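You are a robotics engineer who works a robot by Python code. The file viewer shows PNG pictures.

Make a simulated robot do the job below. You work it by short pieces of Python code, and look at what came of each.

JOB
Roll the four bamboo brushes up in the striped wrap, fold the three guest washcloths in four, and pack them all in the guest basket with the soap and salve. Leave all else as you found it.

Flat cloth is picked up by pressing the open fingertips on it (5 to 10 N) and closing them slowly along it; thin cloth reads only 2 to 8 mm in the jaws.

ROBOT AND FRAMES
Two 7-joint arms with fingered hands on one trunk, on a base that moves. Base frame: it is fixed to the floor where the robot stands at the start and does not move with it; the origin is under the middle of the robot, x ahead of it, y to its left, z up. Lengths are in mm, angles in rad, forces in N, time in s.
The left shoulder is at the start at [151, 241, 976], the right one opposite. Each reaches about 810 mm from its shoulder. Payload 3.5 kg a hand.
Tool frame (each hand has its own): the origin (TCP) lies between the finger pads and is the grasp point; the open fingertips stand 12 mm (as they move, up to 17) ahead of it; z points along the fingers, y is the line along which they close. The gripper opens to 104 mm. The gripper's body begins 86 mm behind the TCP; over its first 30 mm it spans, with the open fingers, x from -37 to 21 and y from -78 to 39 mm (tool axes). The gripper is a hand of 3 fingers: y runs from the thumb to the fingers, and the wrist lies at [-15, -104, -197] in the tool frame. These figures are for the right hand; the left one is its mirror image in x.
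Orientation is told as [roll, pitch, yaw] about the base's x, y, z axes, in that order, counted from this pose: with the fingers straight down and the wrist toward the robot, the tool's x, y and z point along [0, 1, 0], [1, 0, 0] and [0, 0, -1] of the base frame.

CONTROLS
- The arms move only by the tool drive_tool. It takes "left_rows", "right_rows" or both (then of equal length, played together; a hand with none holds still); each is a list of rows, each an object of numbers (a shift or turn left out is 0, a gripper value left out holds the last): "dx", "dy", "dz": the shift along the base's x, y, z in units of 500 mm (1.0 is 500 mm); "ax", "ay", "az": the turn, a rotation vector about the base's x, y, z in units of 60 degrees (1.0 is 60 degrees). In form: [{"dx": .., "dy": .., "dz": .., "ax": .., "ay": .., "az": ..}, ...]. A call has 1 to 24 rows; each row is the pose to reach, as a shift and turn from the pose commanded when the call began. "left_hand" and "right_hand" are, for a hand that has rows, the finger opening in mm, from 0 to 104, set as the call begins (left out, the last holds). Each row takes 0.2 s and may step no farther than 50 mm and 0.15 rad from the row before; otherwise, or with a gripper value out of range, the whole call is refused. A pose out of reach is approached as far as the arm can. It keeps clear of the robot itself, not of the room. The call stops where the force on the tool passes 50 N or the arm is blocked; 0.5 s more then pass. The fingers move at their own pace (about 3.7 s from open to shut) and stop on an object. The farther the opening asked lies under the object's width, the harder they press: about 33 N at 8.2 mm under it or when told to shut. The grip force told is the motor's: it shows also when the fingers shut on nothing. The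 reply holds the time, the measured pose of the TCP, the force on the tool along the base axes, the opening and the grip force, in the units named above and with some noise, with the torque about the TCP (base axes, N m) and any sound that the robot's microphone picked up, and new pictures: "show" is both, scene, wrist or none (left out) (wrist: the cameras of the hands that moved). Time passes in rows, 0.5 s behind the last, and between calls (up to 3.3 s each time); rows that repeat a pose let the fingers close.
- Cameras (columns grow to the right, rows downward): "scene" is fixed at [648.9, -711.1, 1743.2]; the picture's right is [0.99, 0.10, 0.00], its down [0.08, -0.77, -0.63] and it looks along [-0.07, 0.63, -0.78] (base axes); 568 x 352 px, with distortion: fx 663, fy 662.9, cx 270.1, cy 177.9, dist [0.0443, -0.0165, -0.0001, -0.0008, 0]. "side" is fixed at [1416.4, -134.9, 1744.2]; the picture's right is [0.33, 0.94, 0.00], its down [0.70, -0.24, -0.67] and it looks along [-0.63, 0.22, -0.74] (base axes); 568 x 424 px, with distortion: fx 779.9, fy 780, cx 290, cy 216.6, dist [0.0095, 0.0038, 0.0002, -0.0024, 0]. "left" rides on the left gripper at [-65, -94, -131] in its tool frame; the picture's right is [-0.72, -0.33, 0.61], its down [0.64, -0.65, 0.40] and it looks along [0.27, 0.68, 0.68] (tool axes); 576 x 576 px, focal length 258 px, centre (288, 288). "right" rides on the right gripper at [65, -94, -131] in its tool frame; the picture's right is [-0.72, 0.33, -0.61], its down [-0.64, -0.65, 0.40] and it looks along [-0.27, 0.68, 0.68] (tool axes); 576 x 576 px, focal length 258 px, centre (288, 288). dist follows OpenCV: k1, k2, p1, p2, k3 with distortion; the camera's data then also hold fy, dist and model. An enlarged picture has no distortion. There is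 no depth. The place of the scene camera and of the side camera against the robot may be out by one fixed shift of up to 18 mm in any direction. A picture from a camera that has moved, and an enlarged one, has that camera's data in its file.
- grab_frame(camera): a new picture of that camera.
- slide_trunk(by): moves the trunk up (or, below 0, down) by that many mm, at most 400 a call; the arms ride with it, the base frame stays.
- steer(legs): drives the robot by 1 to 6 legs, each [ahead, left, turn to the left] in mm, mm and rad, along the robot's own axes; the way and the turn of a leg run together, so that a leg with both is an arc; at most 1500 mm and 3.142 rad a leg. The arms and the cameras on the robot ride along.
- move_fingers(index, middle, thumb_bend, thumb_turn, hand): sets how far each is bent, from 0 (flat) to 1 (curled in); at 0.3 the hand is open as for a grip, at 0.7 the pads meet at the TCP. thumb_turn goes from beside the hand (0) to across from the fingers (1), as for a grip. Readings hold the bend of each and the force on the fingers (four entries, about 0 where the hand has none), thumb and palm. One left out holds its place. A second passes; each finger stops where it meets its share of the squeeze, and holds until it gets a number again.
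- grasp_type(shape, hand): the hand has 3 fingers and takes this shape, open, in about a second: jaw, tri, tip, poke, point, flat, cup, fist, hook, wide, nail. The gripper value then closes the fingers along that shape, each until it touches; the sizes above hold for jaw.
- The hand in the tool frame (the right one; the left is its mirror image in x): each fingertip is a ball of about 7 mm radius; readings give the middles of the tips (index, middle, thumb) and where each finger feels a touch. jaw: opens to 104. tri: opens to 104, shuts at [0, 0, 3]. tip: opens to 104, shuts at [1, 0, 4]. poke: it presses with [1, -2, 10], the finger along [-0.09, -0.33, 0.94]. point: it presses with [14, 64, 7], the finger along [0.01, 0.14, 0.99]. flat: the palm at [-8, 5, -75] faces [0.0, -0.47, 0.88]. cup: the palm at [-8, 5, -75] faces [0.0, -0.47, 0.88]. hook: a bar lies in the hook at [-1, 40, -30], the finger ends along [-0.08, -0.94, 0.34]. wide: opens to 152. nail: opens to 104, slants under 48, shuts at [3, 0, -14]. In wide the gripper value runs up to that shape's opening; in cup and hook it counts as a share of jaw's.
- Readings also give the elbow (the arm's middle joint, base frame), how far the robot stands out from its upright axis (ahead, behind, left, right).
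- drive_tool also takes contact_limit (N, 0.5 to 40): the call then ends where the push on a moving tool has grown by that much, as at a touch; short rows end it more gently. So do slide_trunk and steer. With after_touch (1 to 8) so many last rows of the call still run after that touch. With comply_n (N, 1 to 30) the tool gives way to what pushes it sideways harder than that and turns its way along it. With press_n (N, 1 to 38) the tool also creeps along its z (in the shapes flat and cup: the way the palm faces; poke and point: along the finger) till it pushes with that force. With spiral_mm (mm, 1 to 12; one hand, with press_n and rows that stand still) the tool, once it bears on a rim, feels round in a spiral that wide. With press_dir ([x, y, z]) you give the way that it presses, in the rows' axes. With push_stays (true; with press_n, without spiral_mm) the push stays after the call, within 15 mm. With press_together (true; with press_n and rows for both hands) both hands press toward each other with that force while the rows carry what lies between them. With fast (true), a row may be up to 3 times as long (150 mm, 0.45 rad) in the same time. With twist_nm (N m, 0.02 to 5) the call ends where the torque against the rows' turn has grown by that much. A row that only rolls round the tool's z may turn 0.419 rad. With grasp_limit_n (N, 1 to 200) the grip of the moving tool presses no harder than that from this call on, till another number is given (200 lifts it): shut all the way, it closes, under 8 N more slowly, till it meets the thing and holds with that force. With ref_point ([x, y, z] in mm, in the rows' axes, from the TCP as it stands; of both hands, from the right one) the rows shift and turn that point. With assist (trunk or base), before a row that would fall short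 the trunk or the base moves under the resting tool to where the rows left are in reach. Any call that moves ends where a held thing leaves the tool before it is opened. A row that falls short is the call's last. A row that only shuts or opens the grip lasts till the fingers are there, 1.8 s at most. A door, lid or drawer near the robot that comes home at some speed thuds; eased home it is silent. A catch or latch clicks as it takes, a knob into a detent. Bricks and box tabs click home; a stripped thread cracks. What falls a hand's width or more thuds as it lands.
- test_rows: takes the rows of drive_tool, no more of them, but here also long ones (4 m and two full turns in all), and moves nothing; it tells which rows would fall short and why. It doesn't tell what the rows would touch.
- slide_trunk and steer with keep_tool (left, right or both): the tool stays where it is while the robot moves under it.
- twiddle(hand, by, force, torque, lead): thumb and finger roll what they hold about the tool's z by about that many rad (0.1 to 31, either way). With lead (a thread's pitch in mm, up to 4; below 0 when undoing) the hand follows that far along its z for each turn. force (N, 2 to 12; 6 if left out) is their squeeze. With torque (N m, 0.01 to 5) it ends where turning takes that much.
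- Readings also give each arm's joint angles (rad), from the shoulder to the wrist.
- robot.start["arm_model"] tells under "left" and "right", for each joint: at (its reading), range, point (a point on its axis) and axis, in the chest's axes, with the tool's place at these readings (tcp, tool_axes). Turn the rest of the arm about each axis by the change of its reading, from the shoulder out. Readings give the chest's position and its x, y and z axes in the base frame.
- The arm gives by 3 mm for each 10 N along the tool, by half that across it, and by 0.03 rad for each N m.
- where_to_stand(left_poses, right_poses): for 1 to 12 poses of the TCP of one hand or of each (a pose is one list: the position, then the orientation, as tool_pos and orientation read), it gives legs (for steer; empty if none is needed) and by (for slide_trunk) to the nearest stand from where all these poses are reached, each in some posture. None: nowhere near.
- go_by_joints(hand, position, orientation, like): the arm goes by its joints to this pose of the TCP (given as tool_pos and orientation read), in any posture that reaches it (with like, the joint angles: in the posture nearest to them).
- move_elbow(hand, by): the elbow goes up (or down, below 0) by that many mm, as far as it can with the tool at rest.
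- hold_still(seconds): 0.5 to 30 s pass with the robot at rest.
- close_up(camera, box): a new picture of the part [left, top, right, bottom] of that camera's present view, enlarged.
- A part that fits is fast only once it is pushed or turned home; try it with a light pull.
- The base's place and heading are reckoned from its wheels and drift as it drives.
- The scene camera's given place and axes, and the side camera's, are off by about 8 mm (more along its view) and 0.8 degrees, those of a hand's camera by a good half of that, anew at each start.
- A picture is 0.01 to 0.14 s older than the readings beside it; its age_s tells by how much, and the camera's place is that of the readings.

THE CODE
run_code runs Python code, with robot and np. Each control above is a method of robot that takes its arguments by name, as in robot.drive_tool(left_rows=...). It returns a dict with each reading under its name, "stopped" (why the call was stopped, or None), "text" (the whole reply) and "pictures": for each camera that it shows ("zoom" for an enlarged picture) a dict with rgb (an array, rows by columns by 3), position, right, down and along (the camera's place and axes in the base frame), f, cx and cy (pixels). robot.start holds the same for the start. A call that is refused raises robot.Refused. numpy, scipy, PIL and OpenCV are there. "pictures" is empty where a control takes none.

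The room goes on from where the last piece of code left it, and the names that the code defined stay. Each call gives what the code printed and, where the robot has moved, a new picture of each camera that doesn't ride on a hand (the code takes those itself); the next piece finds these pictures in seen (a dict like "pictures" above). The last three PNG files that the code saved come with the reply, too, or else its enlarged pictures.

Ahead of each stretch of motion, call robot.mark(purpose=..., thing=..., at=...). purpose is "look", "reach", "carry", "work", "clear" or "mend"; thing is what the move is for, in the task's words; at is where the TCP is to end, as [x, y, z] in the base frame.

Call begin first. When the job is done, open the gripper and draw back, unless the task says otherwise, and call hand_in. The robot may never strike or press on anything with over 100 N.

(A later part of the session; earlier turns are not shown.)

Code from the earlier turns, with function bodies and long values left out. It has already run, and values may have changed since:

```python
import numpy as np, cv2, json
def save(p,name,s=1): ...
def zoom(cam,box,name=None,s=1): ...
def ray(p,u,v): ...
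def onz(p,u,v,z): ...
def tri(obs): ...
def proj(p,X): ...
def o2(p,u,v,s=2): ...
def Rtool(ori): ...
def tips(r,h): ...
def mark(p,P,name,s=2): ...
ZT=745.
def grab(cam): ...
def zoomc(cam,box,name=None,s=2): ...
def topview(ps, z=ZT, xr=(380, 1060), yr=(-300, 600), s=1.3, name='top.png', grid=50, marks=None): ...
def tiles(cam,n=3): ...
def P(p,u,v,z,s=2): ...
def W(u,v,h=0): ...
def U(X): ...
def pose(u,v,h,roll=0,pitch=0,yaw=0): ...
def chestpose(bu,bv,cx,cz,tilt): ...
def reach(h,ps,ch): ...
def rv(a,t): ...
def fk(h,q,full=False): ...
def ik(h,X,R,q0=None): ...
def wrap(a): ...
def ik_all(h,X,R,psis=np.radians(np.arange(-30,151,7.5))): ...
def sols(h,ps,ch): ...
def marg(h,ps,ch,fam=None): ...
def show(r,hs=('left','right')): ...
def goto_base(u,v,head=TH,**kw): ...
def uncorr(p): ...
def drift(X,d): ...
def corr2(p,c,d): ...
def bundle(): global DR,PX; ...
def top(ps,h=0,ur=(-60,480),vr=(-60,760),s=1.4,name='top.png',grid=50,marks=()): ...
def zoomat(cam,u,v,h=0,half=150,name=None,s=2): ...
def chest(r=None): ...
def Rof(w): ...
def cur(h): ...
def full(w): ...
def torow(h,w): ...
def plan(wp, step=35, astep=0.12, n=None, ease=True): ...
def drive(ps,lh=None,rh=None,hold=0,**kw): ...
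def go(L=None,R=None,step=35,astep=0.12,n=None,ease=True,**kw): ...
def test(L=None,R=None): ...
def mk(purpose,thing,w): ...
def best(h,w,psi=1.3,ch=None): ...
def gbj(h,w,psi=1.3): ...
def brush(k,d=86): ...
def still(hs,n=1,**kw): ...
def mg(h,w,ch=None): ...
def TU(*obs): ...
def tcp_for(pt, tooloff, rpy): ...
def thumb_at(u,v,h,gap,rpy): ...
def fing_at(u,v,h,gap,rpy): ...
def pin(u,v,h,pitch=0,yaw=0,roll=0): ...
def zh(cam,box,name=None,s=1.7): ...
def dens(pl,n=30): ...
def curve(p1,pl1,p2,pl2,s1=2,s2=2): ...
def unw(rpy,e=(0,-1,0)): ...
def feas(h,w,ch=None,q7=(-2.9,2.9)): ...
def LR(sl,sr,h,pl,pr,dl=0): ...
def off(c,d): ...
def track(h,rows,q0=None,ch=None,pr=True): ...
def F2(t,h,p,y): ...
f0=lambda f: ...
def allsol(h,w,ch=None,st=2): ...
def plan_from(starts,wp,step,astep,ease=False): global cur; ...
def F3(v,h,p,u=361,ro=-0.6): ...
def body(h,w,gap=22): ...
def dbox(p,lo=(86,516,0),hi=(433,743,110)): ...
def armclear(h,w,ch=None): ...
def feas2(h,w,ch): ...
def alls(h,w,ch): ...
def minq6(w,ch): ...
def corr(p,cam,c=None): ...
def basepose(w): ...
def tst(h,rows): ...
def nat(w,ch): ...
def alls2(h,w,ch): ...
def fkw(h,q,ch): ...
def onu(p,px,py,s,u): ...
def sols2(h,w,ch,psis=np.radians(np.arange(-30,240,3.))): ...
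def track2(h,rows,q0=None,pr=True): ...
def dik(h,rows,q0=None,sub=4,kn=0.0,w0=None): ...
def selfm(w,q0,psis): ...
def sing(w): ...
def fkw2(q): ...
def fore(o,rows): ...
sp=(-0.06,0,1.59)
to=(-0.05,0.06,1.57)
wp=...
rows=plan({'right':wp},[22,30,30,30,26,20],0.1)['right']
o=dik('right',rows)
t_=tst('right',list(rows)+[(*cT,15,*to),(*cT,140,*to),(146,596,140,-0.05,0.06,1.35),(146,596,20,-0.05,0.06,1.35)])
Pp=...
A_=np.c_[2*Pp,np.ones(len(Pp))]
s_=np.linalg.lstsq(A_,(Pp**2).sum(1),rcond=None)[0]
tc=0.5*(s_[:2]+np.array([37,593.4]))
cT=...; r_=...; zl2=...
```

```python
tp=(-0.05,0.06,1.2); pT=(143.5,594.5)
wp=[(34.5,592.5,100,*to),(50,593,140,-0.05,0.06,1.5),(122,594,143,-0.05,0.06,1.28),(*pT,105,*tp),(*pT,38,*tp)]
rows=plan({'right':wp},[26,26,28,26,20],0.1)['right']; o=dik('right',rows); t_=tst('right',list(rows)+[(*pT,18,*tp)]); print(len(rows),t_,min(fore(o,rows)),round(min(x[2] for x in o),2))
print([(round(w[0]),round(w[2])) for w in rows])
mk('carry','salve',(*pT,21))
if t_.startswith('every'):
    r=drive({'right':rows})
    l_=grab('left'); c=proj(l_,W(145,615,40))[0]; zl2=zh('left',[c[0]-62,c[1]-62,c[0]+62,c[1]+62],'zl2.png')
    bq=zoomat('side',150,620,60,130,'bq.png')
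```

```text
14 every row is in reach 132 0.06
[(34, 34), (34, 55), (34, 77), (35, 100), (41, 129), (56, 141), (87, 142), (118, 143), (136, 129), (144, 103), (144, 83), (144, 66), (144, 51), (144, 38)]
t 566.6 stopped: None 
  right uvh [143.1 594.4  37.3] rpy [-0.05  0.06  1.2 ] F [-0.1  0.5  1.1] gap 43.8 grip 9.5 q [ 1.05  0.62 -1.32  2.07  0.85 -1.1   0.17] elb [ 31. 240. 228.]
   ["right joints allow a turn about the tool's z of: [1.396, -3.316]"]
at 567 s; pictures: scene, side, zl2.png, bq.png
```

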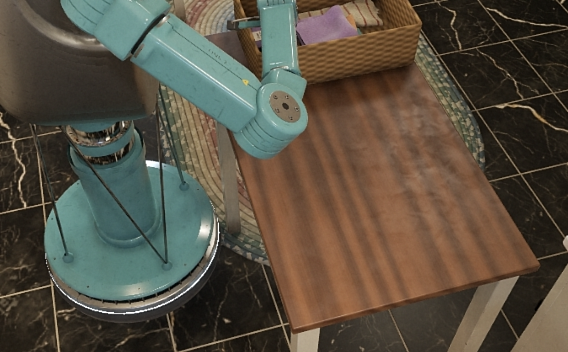

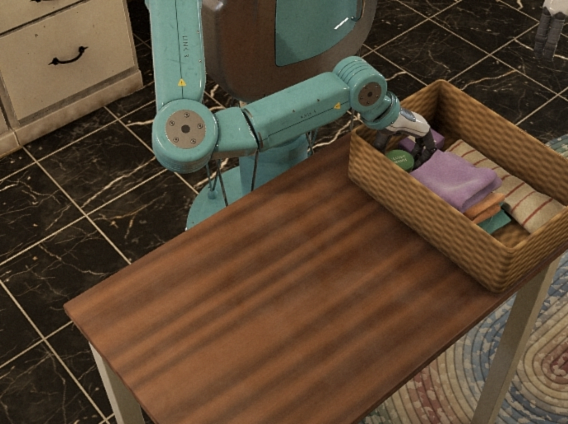

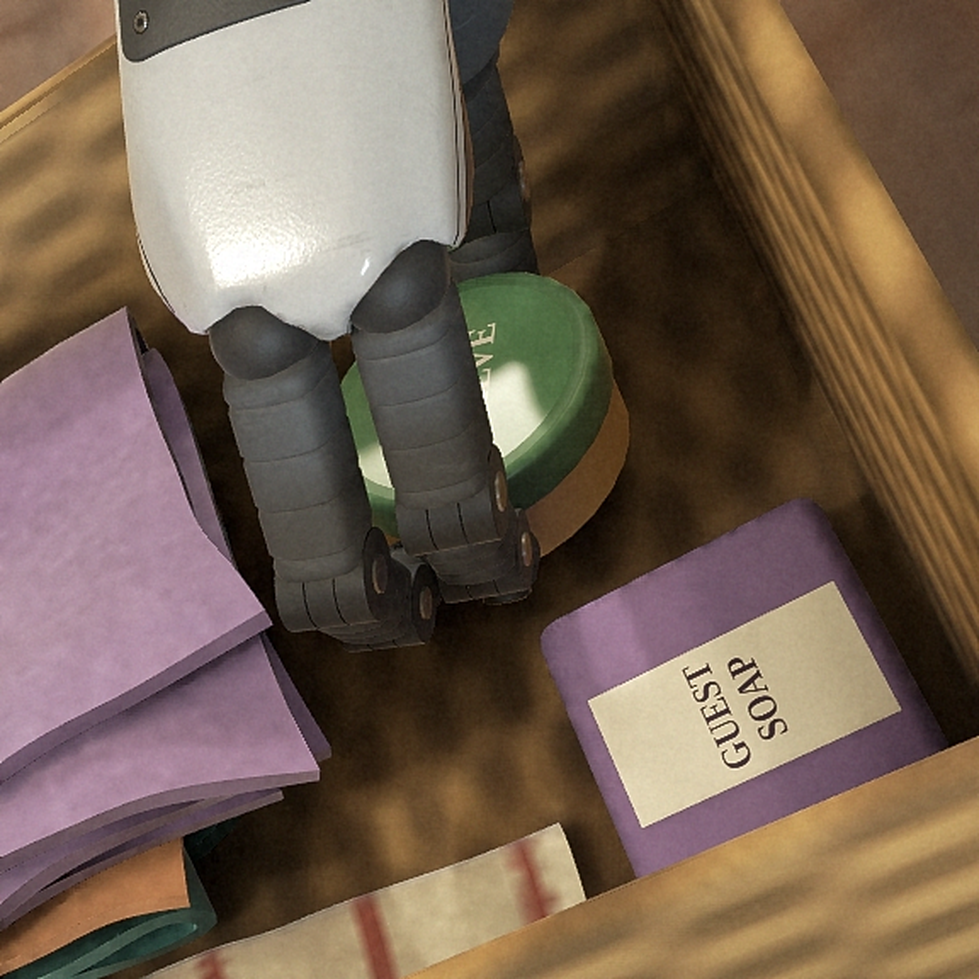

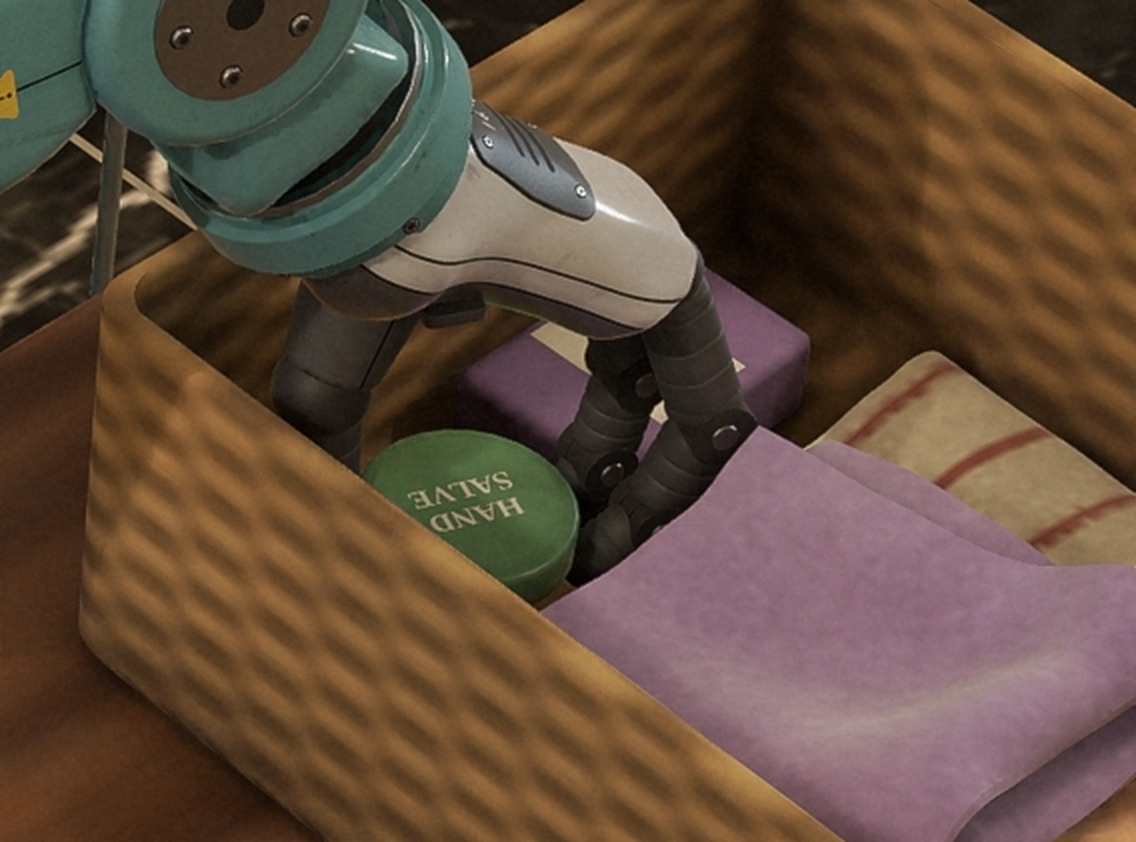

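```python
r=go(R=[(143,595,17.5,*tp)],step=3.2,ease=False,contact_limit=3.5)
w=cur('right')
if w[2]<24:
    mk('clear','salve',(143,595,150))
    r=still(['right'],1,right_hand=55)
    print([U(t).round(1) for t in tips(r,'right')], r['right_finger forces'])
l_=grab('left'); c=proj(l_,W(145,615,40))[0]; zl2=zh('left',[c[0]-62,c[1]-62,c[0]+62,c[1]+62],'zl2.png')
bq=zoomat('side',150,620,60,130,'bq.png')
```

```text
t 568.8 stopped: stopped in row 7 (right hand): the force on the tool changed by as much as was asked; the commanded pose now lies on the row's line, as far along as the tool got 
  right uvh [143.1 595.1  21.3] rpy [-0.05  0.06  1.2 ] F [ 0.2 -0.4  2.6] gap 44.2 grip 9.9 q [ 1.02  0.61 -1.33  2.04  0.82 -1.07  0.14] elb [ 27. 242. 222.]
   ["right joints allow a turn about the tool's z of: [1.745, -3.316]", "stopped in row 7 (right hand): the force on the tool changed by as much as was asked; the commanded pose now lies on the row's line, as far along as the tool got"]
t 569.9 stopped: None 
  right uvh [143.1 594.9  20.8] rpy [-0.05  0.06  1.2 ] F [ 0.6 -0.4  1.8] gap 53.4 grip 0.0 q [ 1.02  0.61 -1.33  2.04  0.82 -1.07  0.14] elb [ 27. 242. 222.]
[array([149.2, 627.1,  14.6]), array([165.3, 622.2,  15.7]), array([130.3, 559.6,  20.4])] [0.1, 0.0, 0.0, 0.0, 0.1, 0.0]
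at 570 s; pictures: scene, side, zl2.png, bq.png
```

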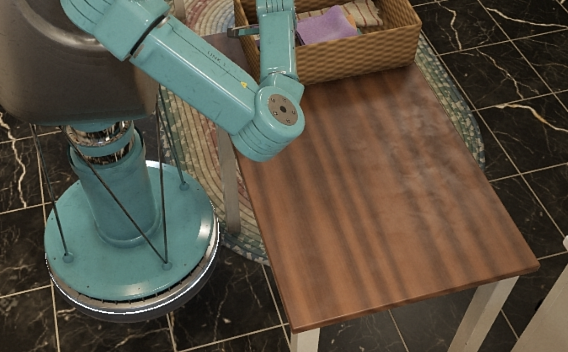

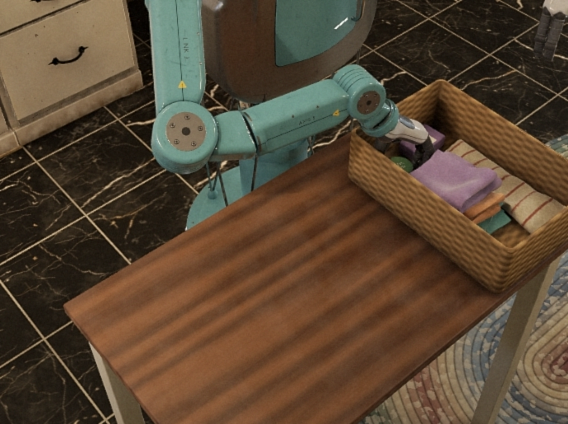

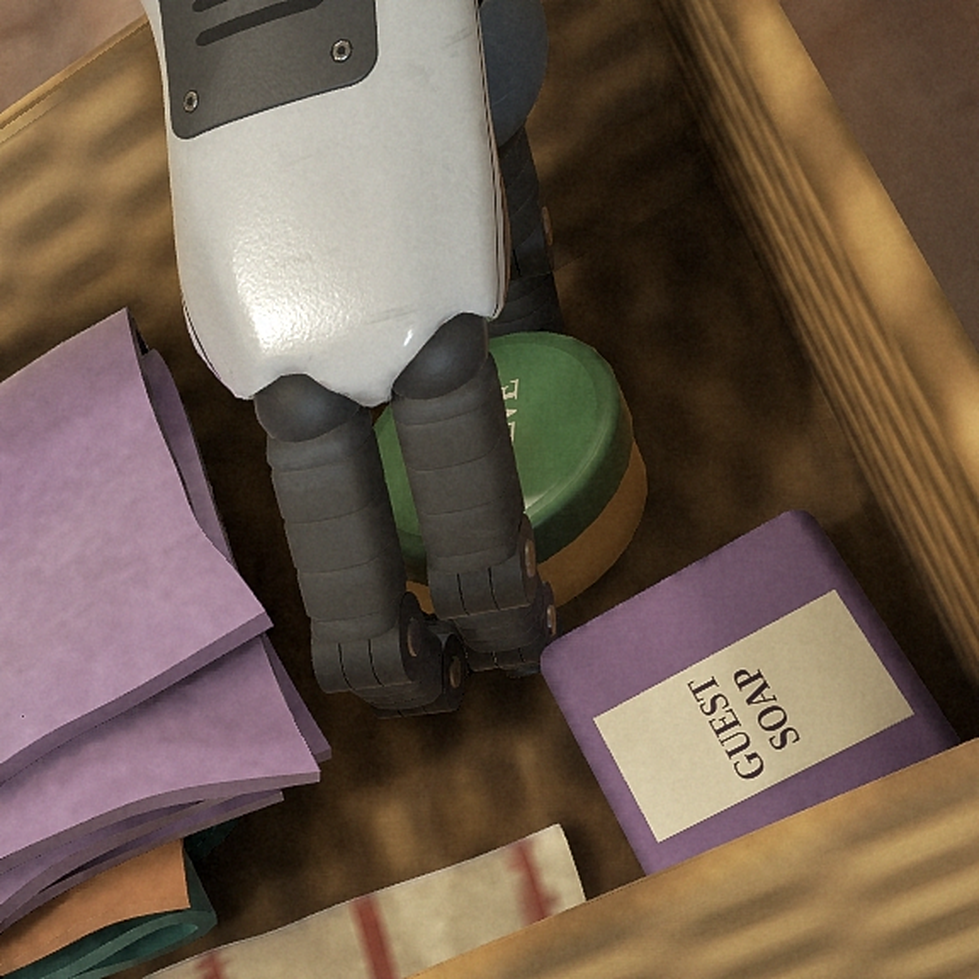

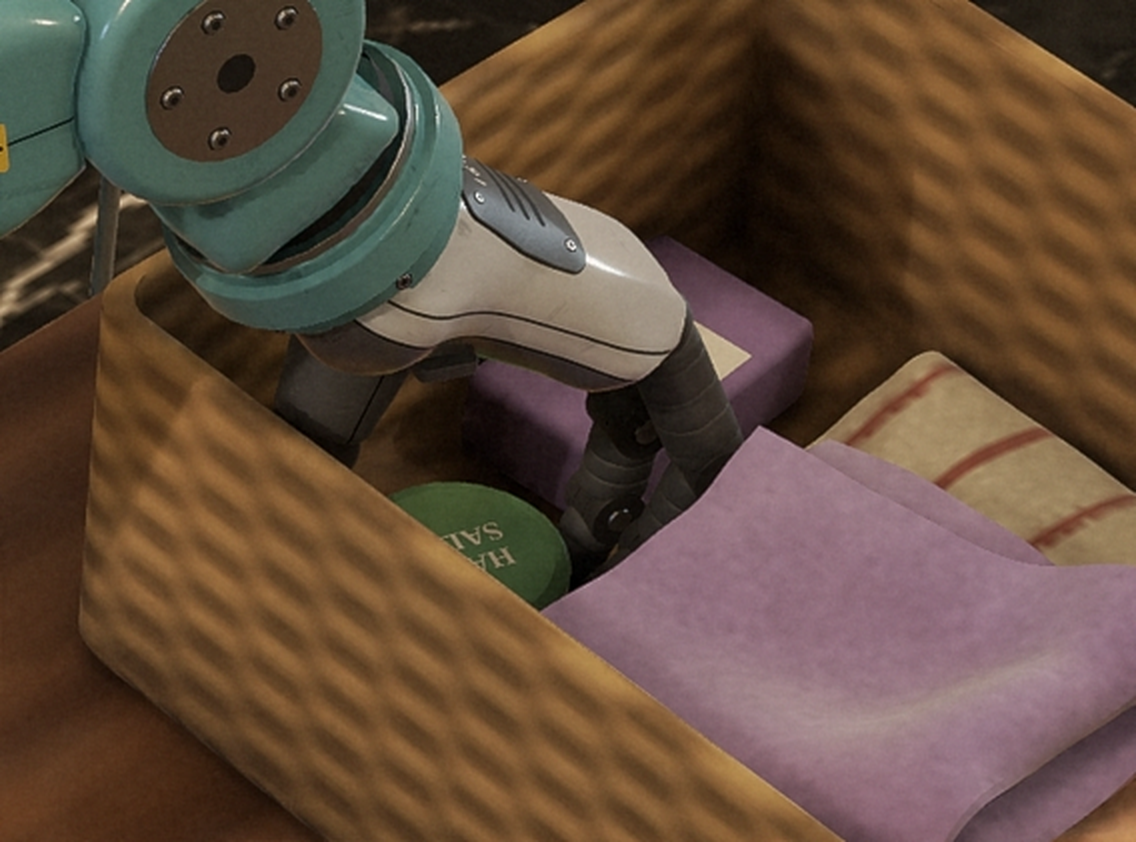

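```python
fin=(150,400,185,0,0.15,1.3)
wp=[(143,595,45,*tp),(143,594,138,*tp)]
rows=plan({'right':wp},[12,28],0.1)['right']
rows2=plan_from({'right':rows[-1]},{'right':[(146,540,178,-0.03,0.08,1.22),fin]},[30,36],0.1,ease=True)['right']
t_=tst('right',list(rows)+list(rows2)); o=dik('right',list(rows)+list(rows2)); print(t_,round(min(x[2] for x in o),2),o[-1][0].round(2),o[-1][4].round())
mk('clear','salve',fin)
r=drive({'right':rows})
if t_.startswith('every'):
    r=drive({'right':rows2},rh=95)
r_=grab('right'); save(r_,'r_.png',1.6)
l_=grab('left'); c=proj(l_,W(240,630,40))[0]; zl2=zh('left',[c[0]-140,c[1]-140,c[0]+140,c[1]+140],'zl2.png')
bq=zoomat('side',255,640,50,225,'bq.png')
```

```text
every row is in reach 0.27 [ 1.24  1.16 -0.96  2.16  1.66 -1.32 -0.37] [-41. 123. 338.]
t 571.5 stopped: None 
  right uvh [142.3 593.8 138.4] rpy [-0.05  0.06  1.2 ] F [ 0.3  0.2 -0.1] gap 54.4 grip 0.1 q [ 1.22  0.61 -1.18  2.2   1.05 -1.31  0.24] elb [ 60. 241. 269.]
   ["right joints allow a turn about the tool's z of: [1.047, -3.491]"]
t 573.4 stopped: None 
  right uvh [150.6 400.3 184.8] rpy [0.01 0.14 1.29] F [0.  0.  0.8] gap 95.4 grip 0.1 q [ 1.23  1.17 -0.95  2.15  1.66 -1.32 -0.38] elb [-43. 123. 337.]
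   ["right joints allow a turn about the tool's z of: [1.047, -2.967]"]
at 573 s; pictures: scene, side, r_.png, zl2.png, bq.png
```

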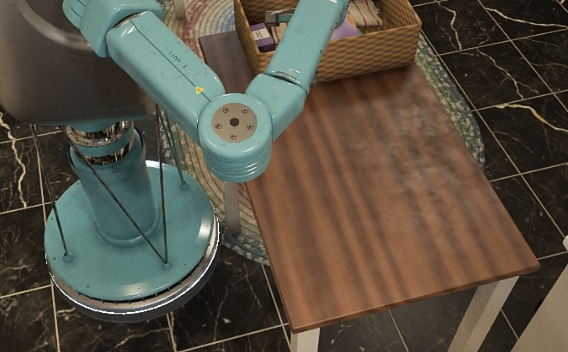

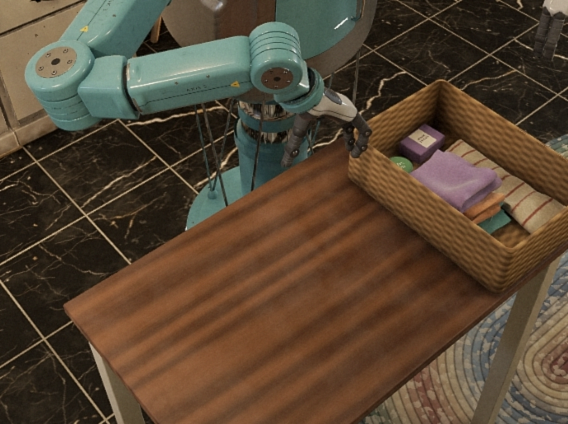

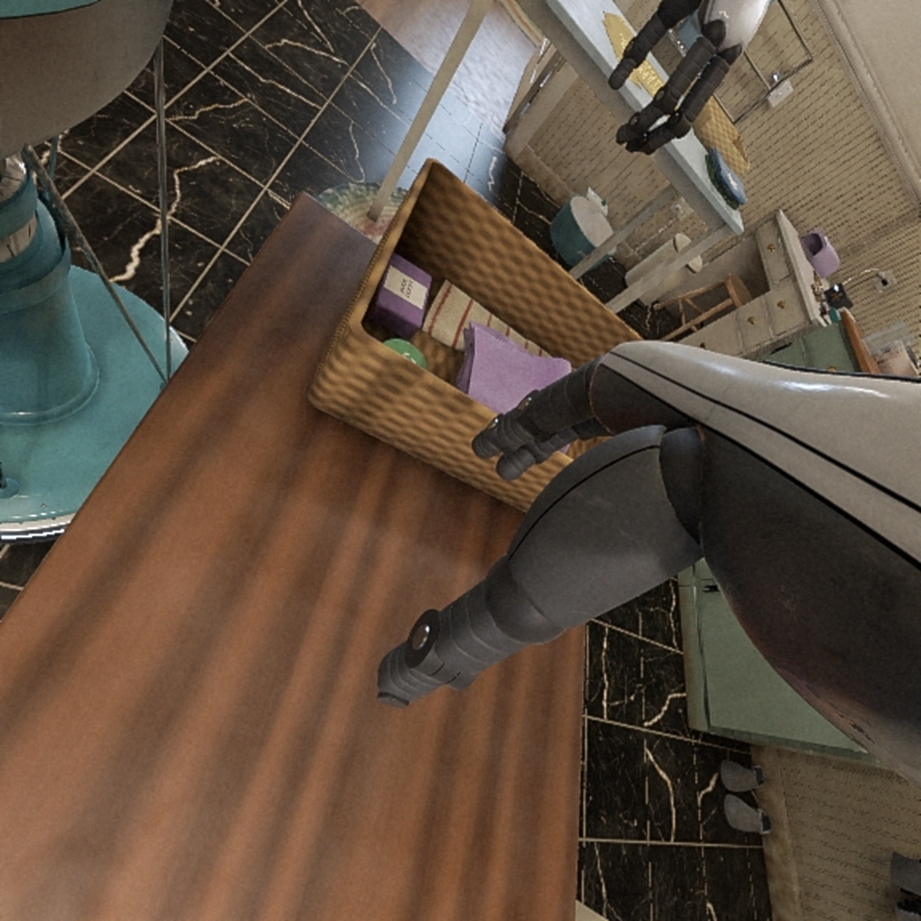

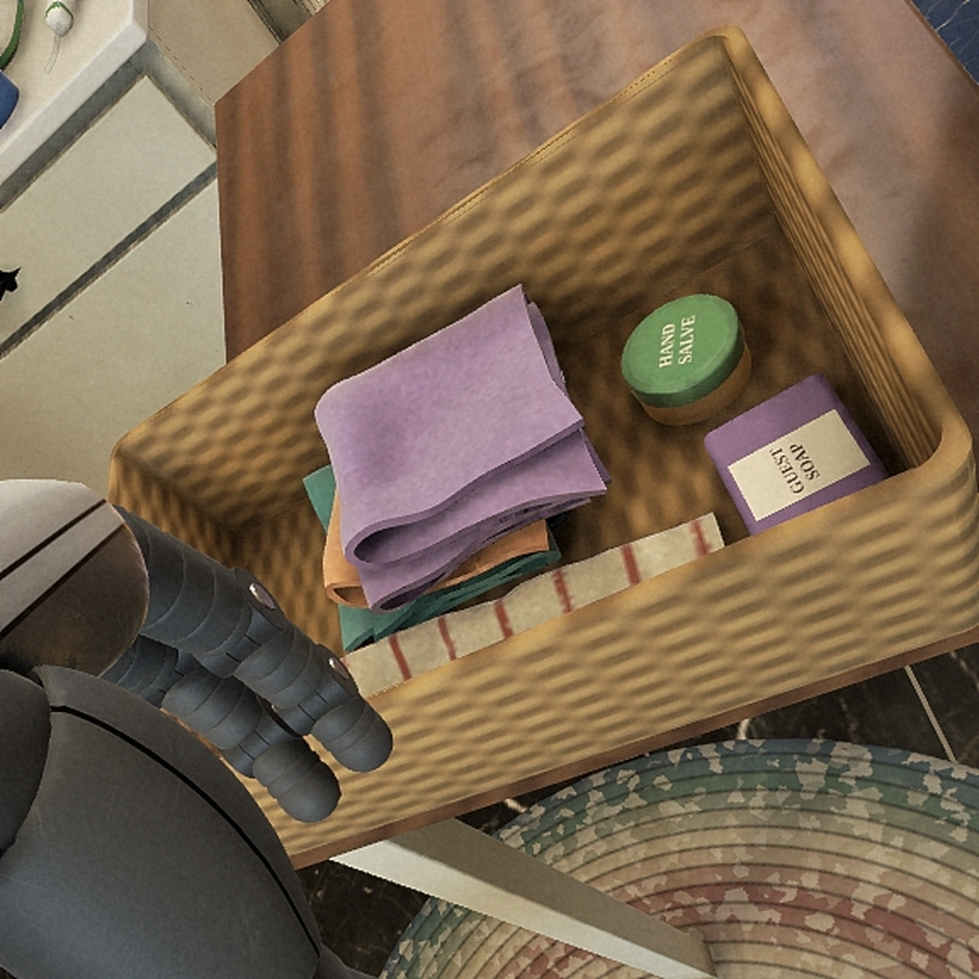

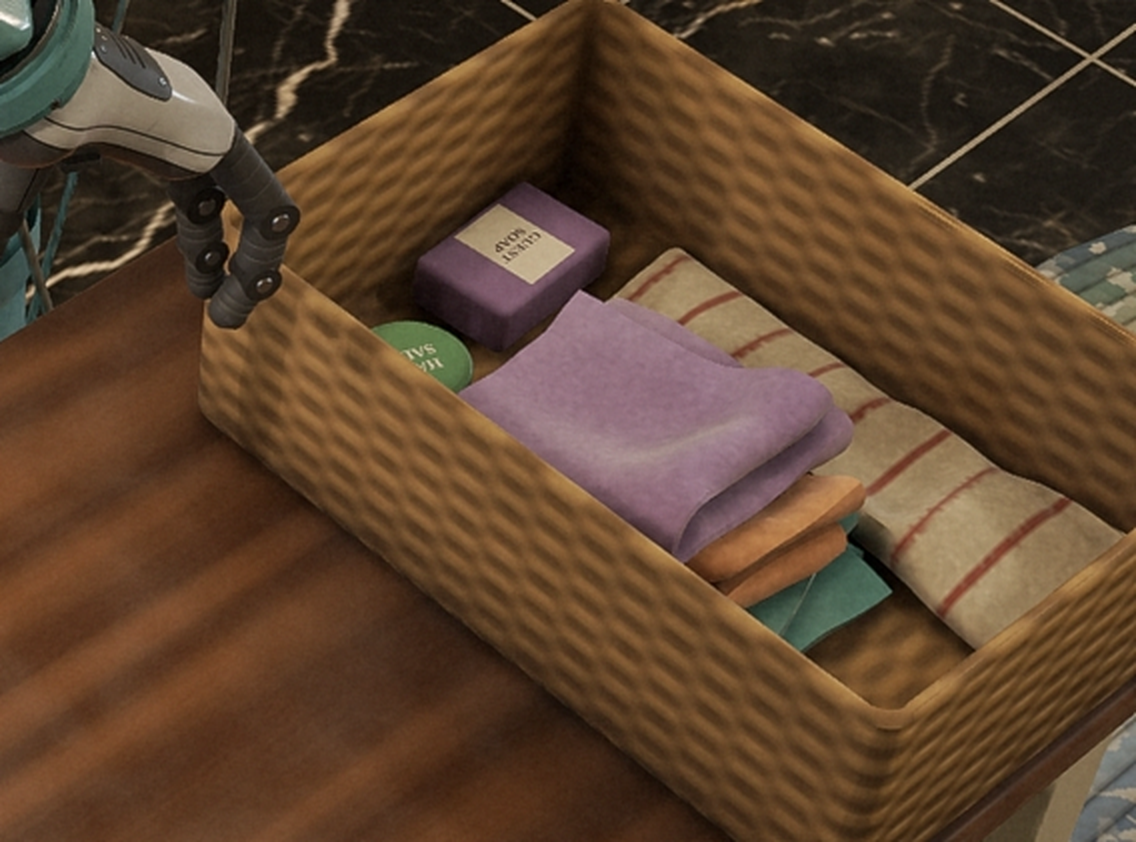

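```python
st=robot.start['pictures']
a=np.vstack([np.asarray(st['side']['rgb']),np.asarray(st['scene']['rgb'])]); b=np.vstack([np.asarray(grab('side')['rgb']),np.asarray(grab('scene')['rgb'])])
save(np.hstack([a,b]),'cmp.png',1.3)
bq=zoomat('side',300,660,40,150,'bq.png')
```

```text
at 573 s; pictures: cmp.png, bq.png
```

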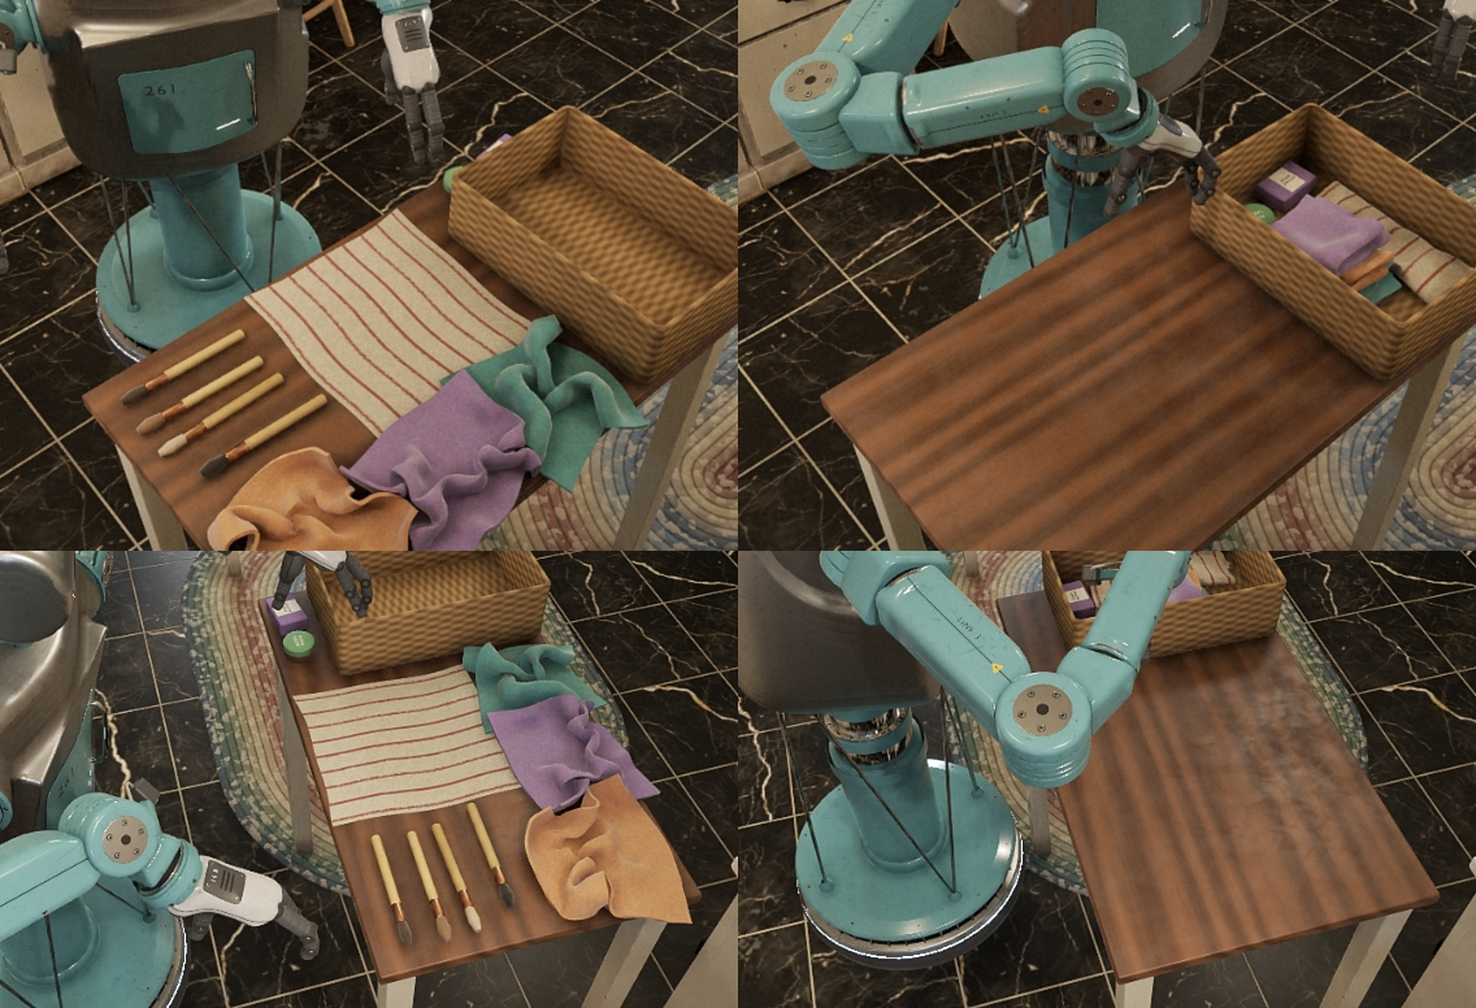

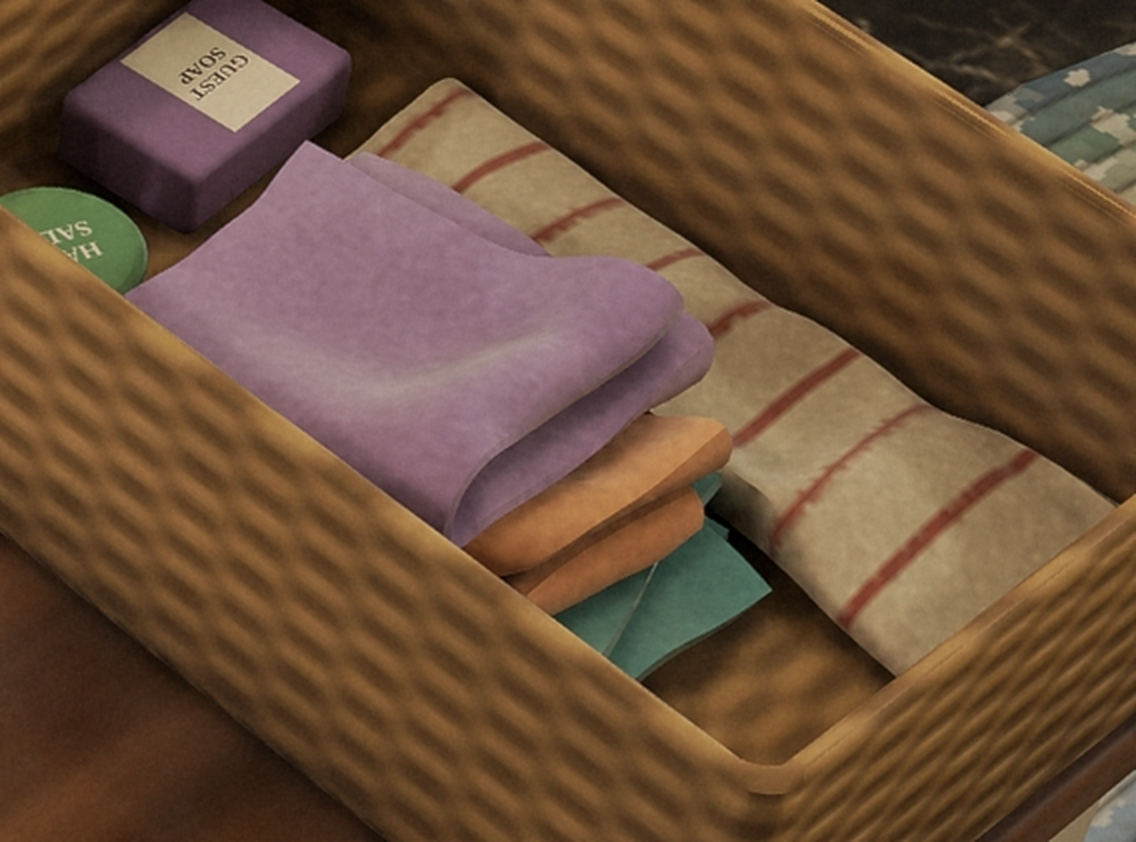

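Request:
hand_in()

```text
Handed in.
```

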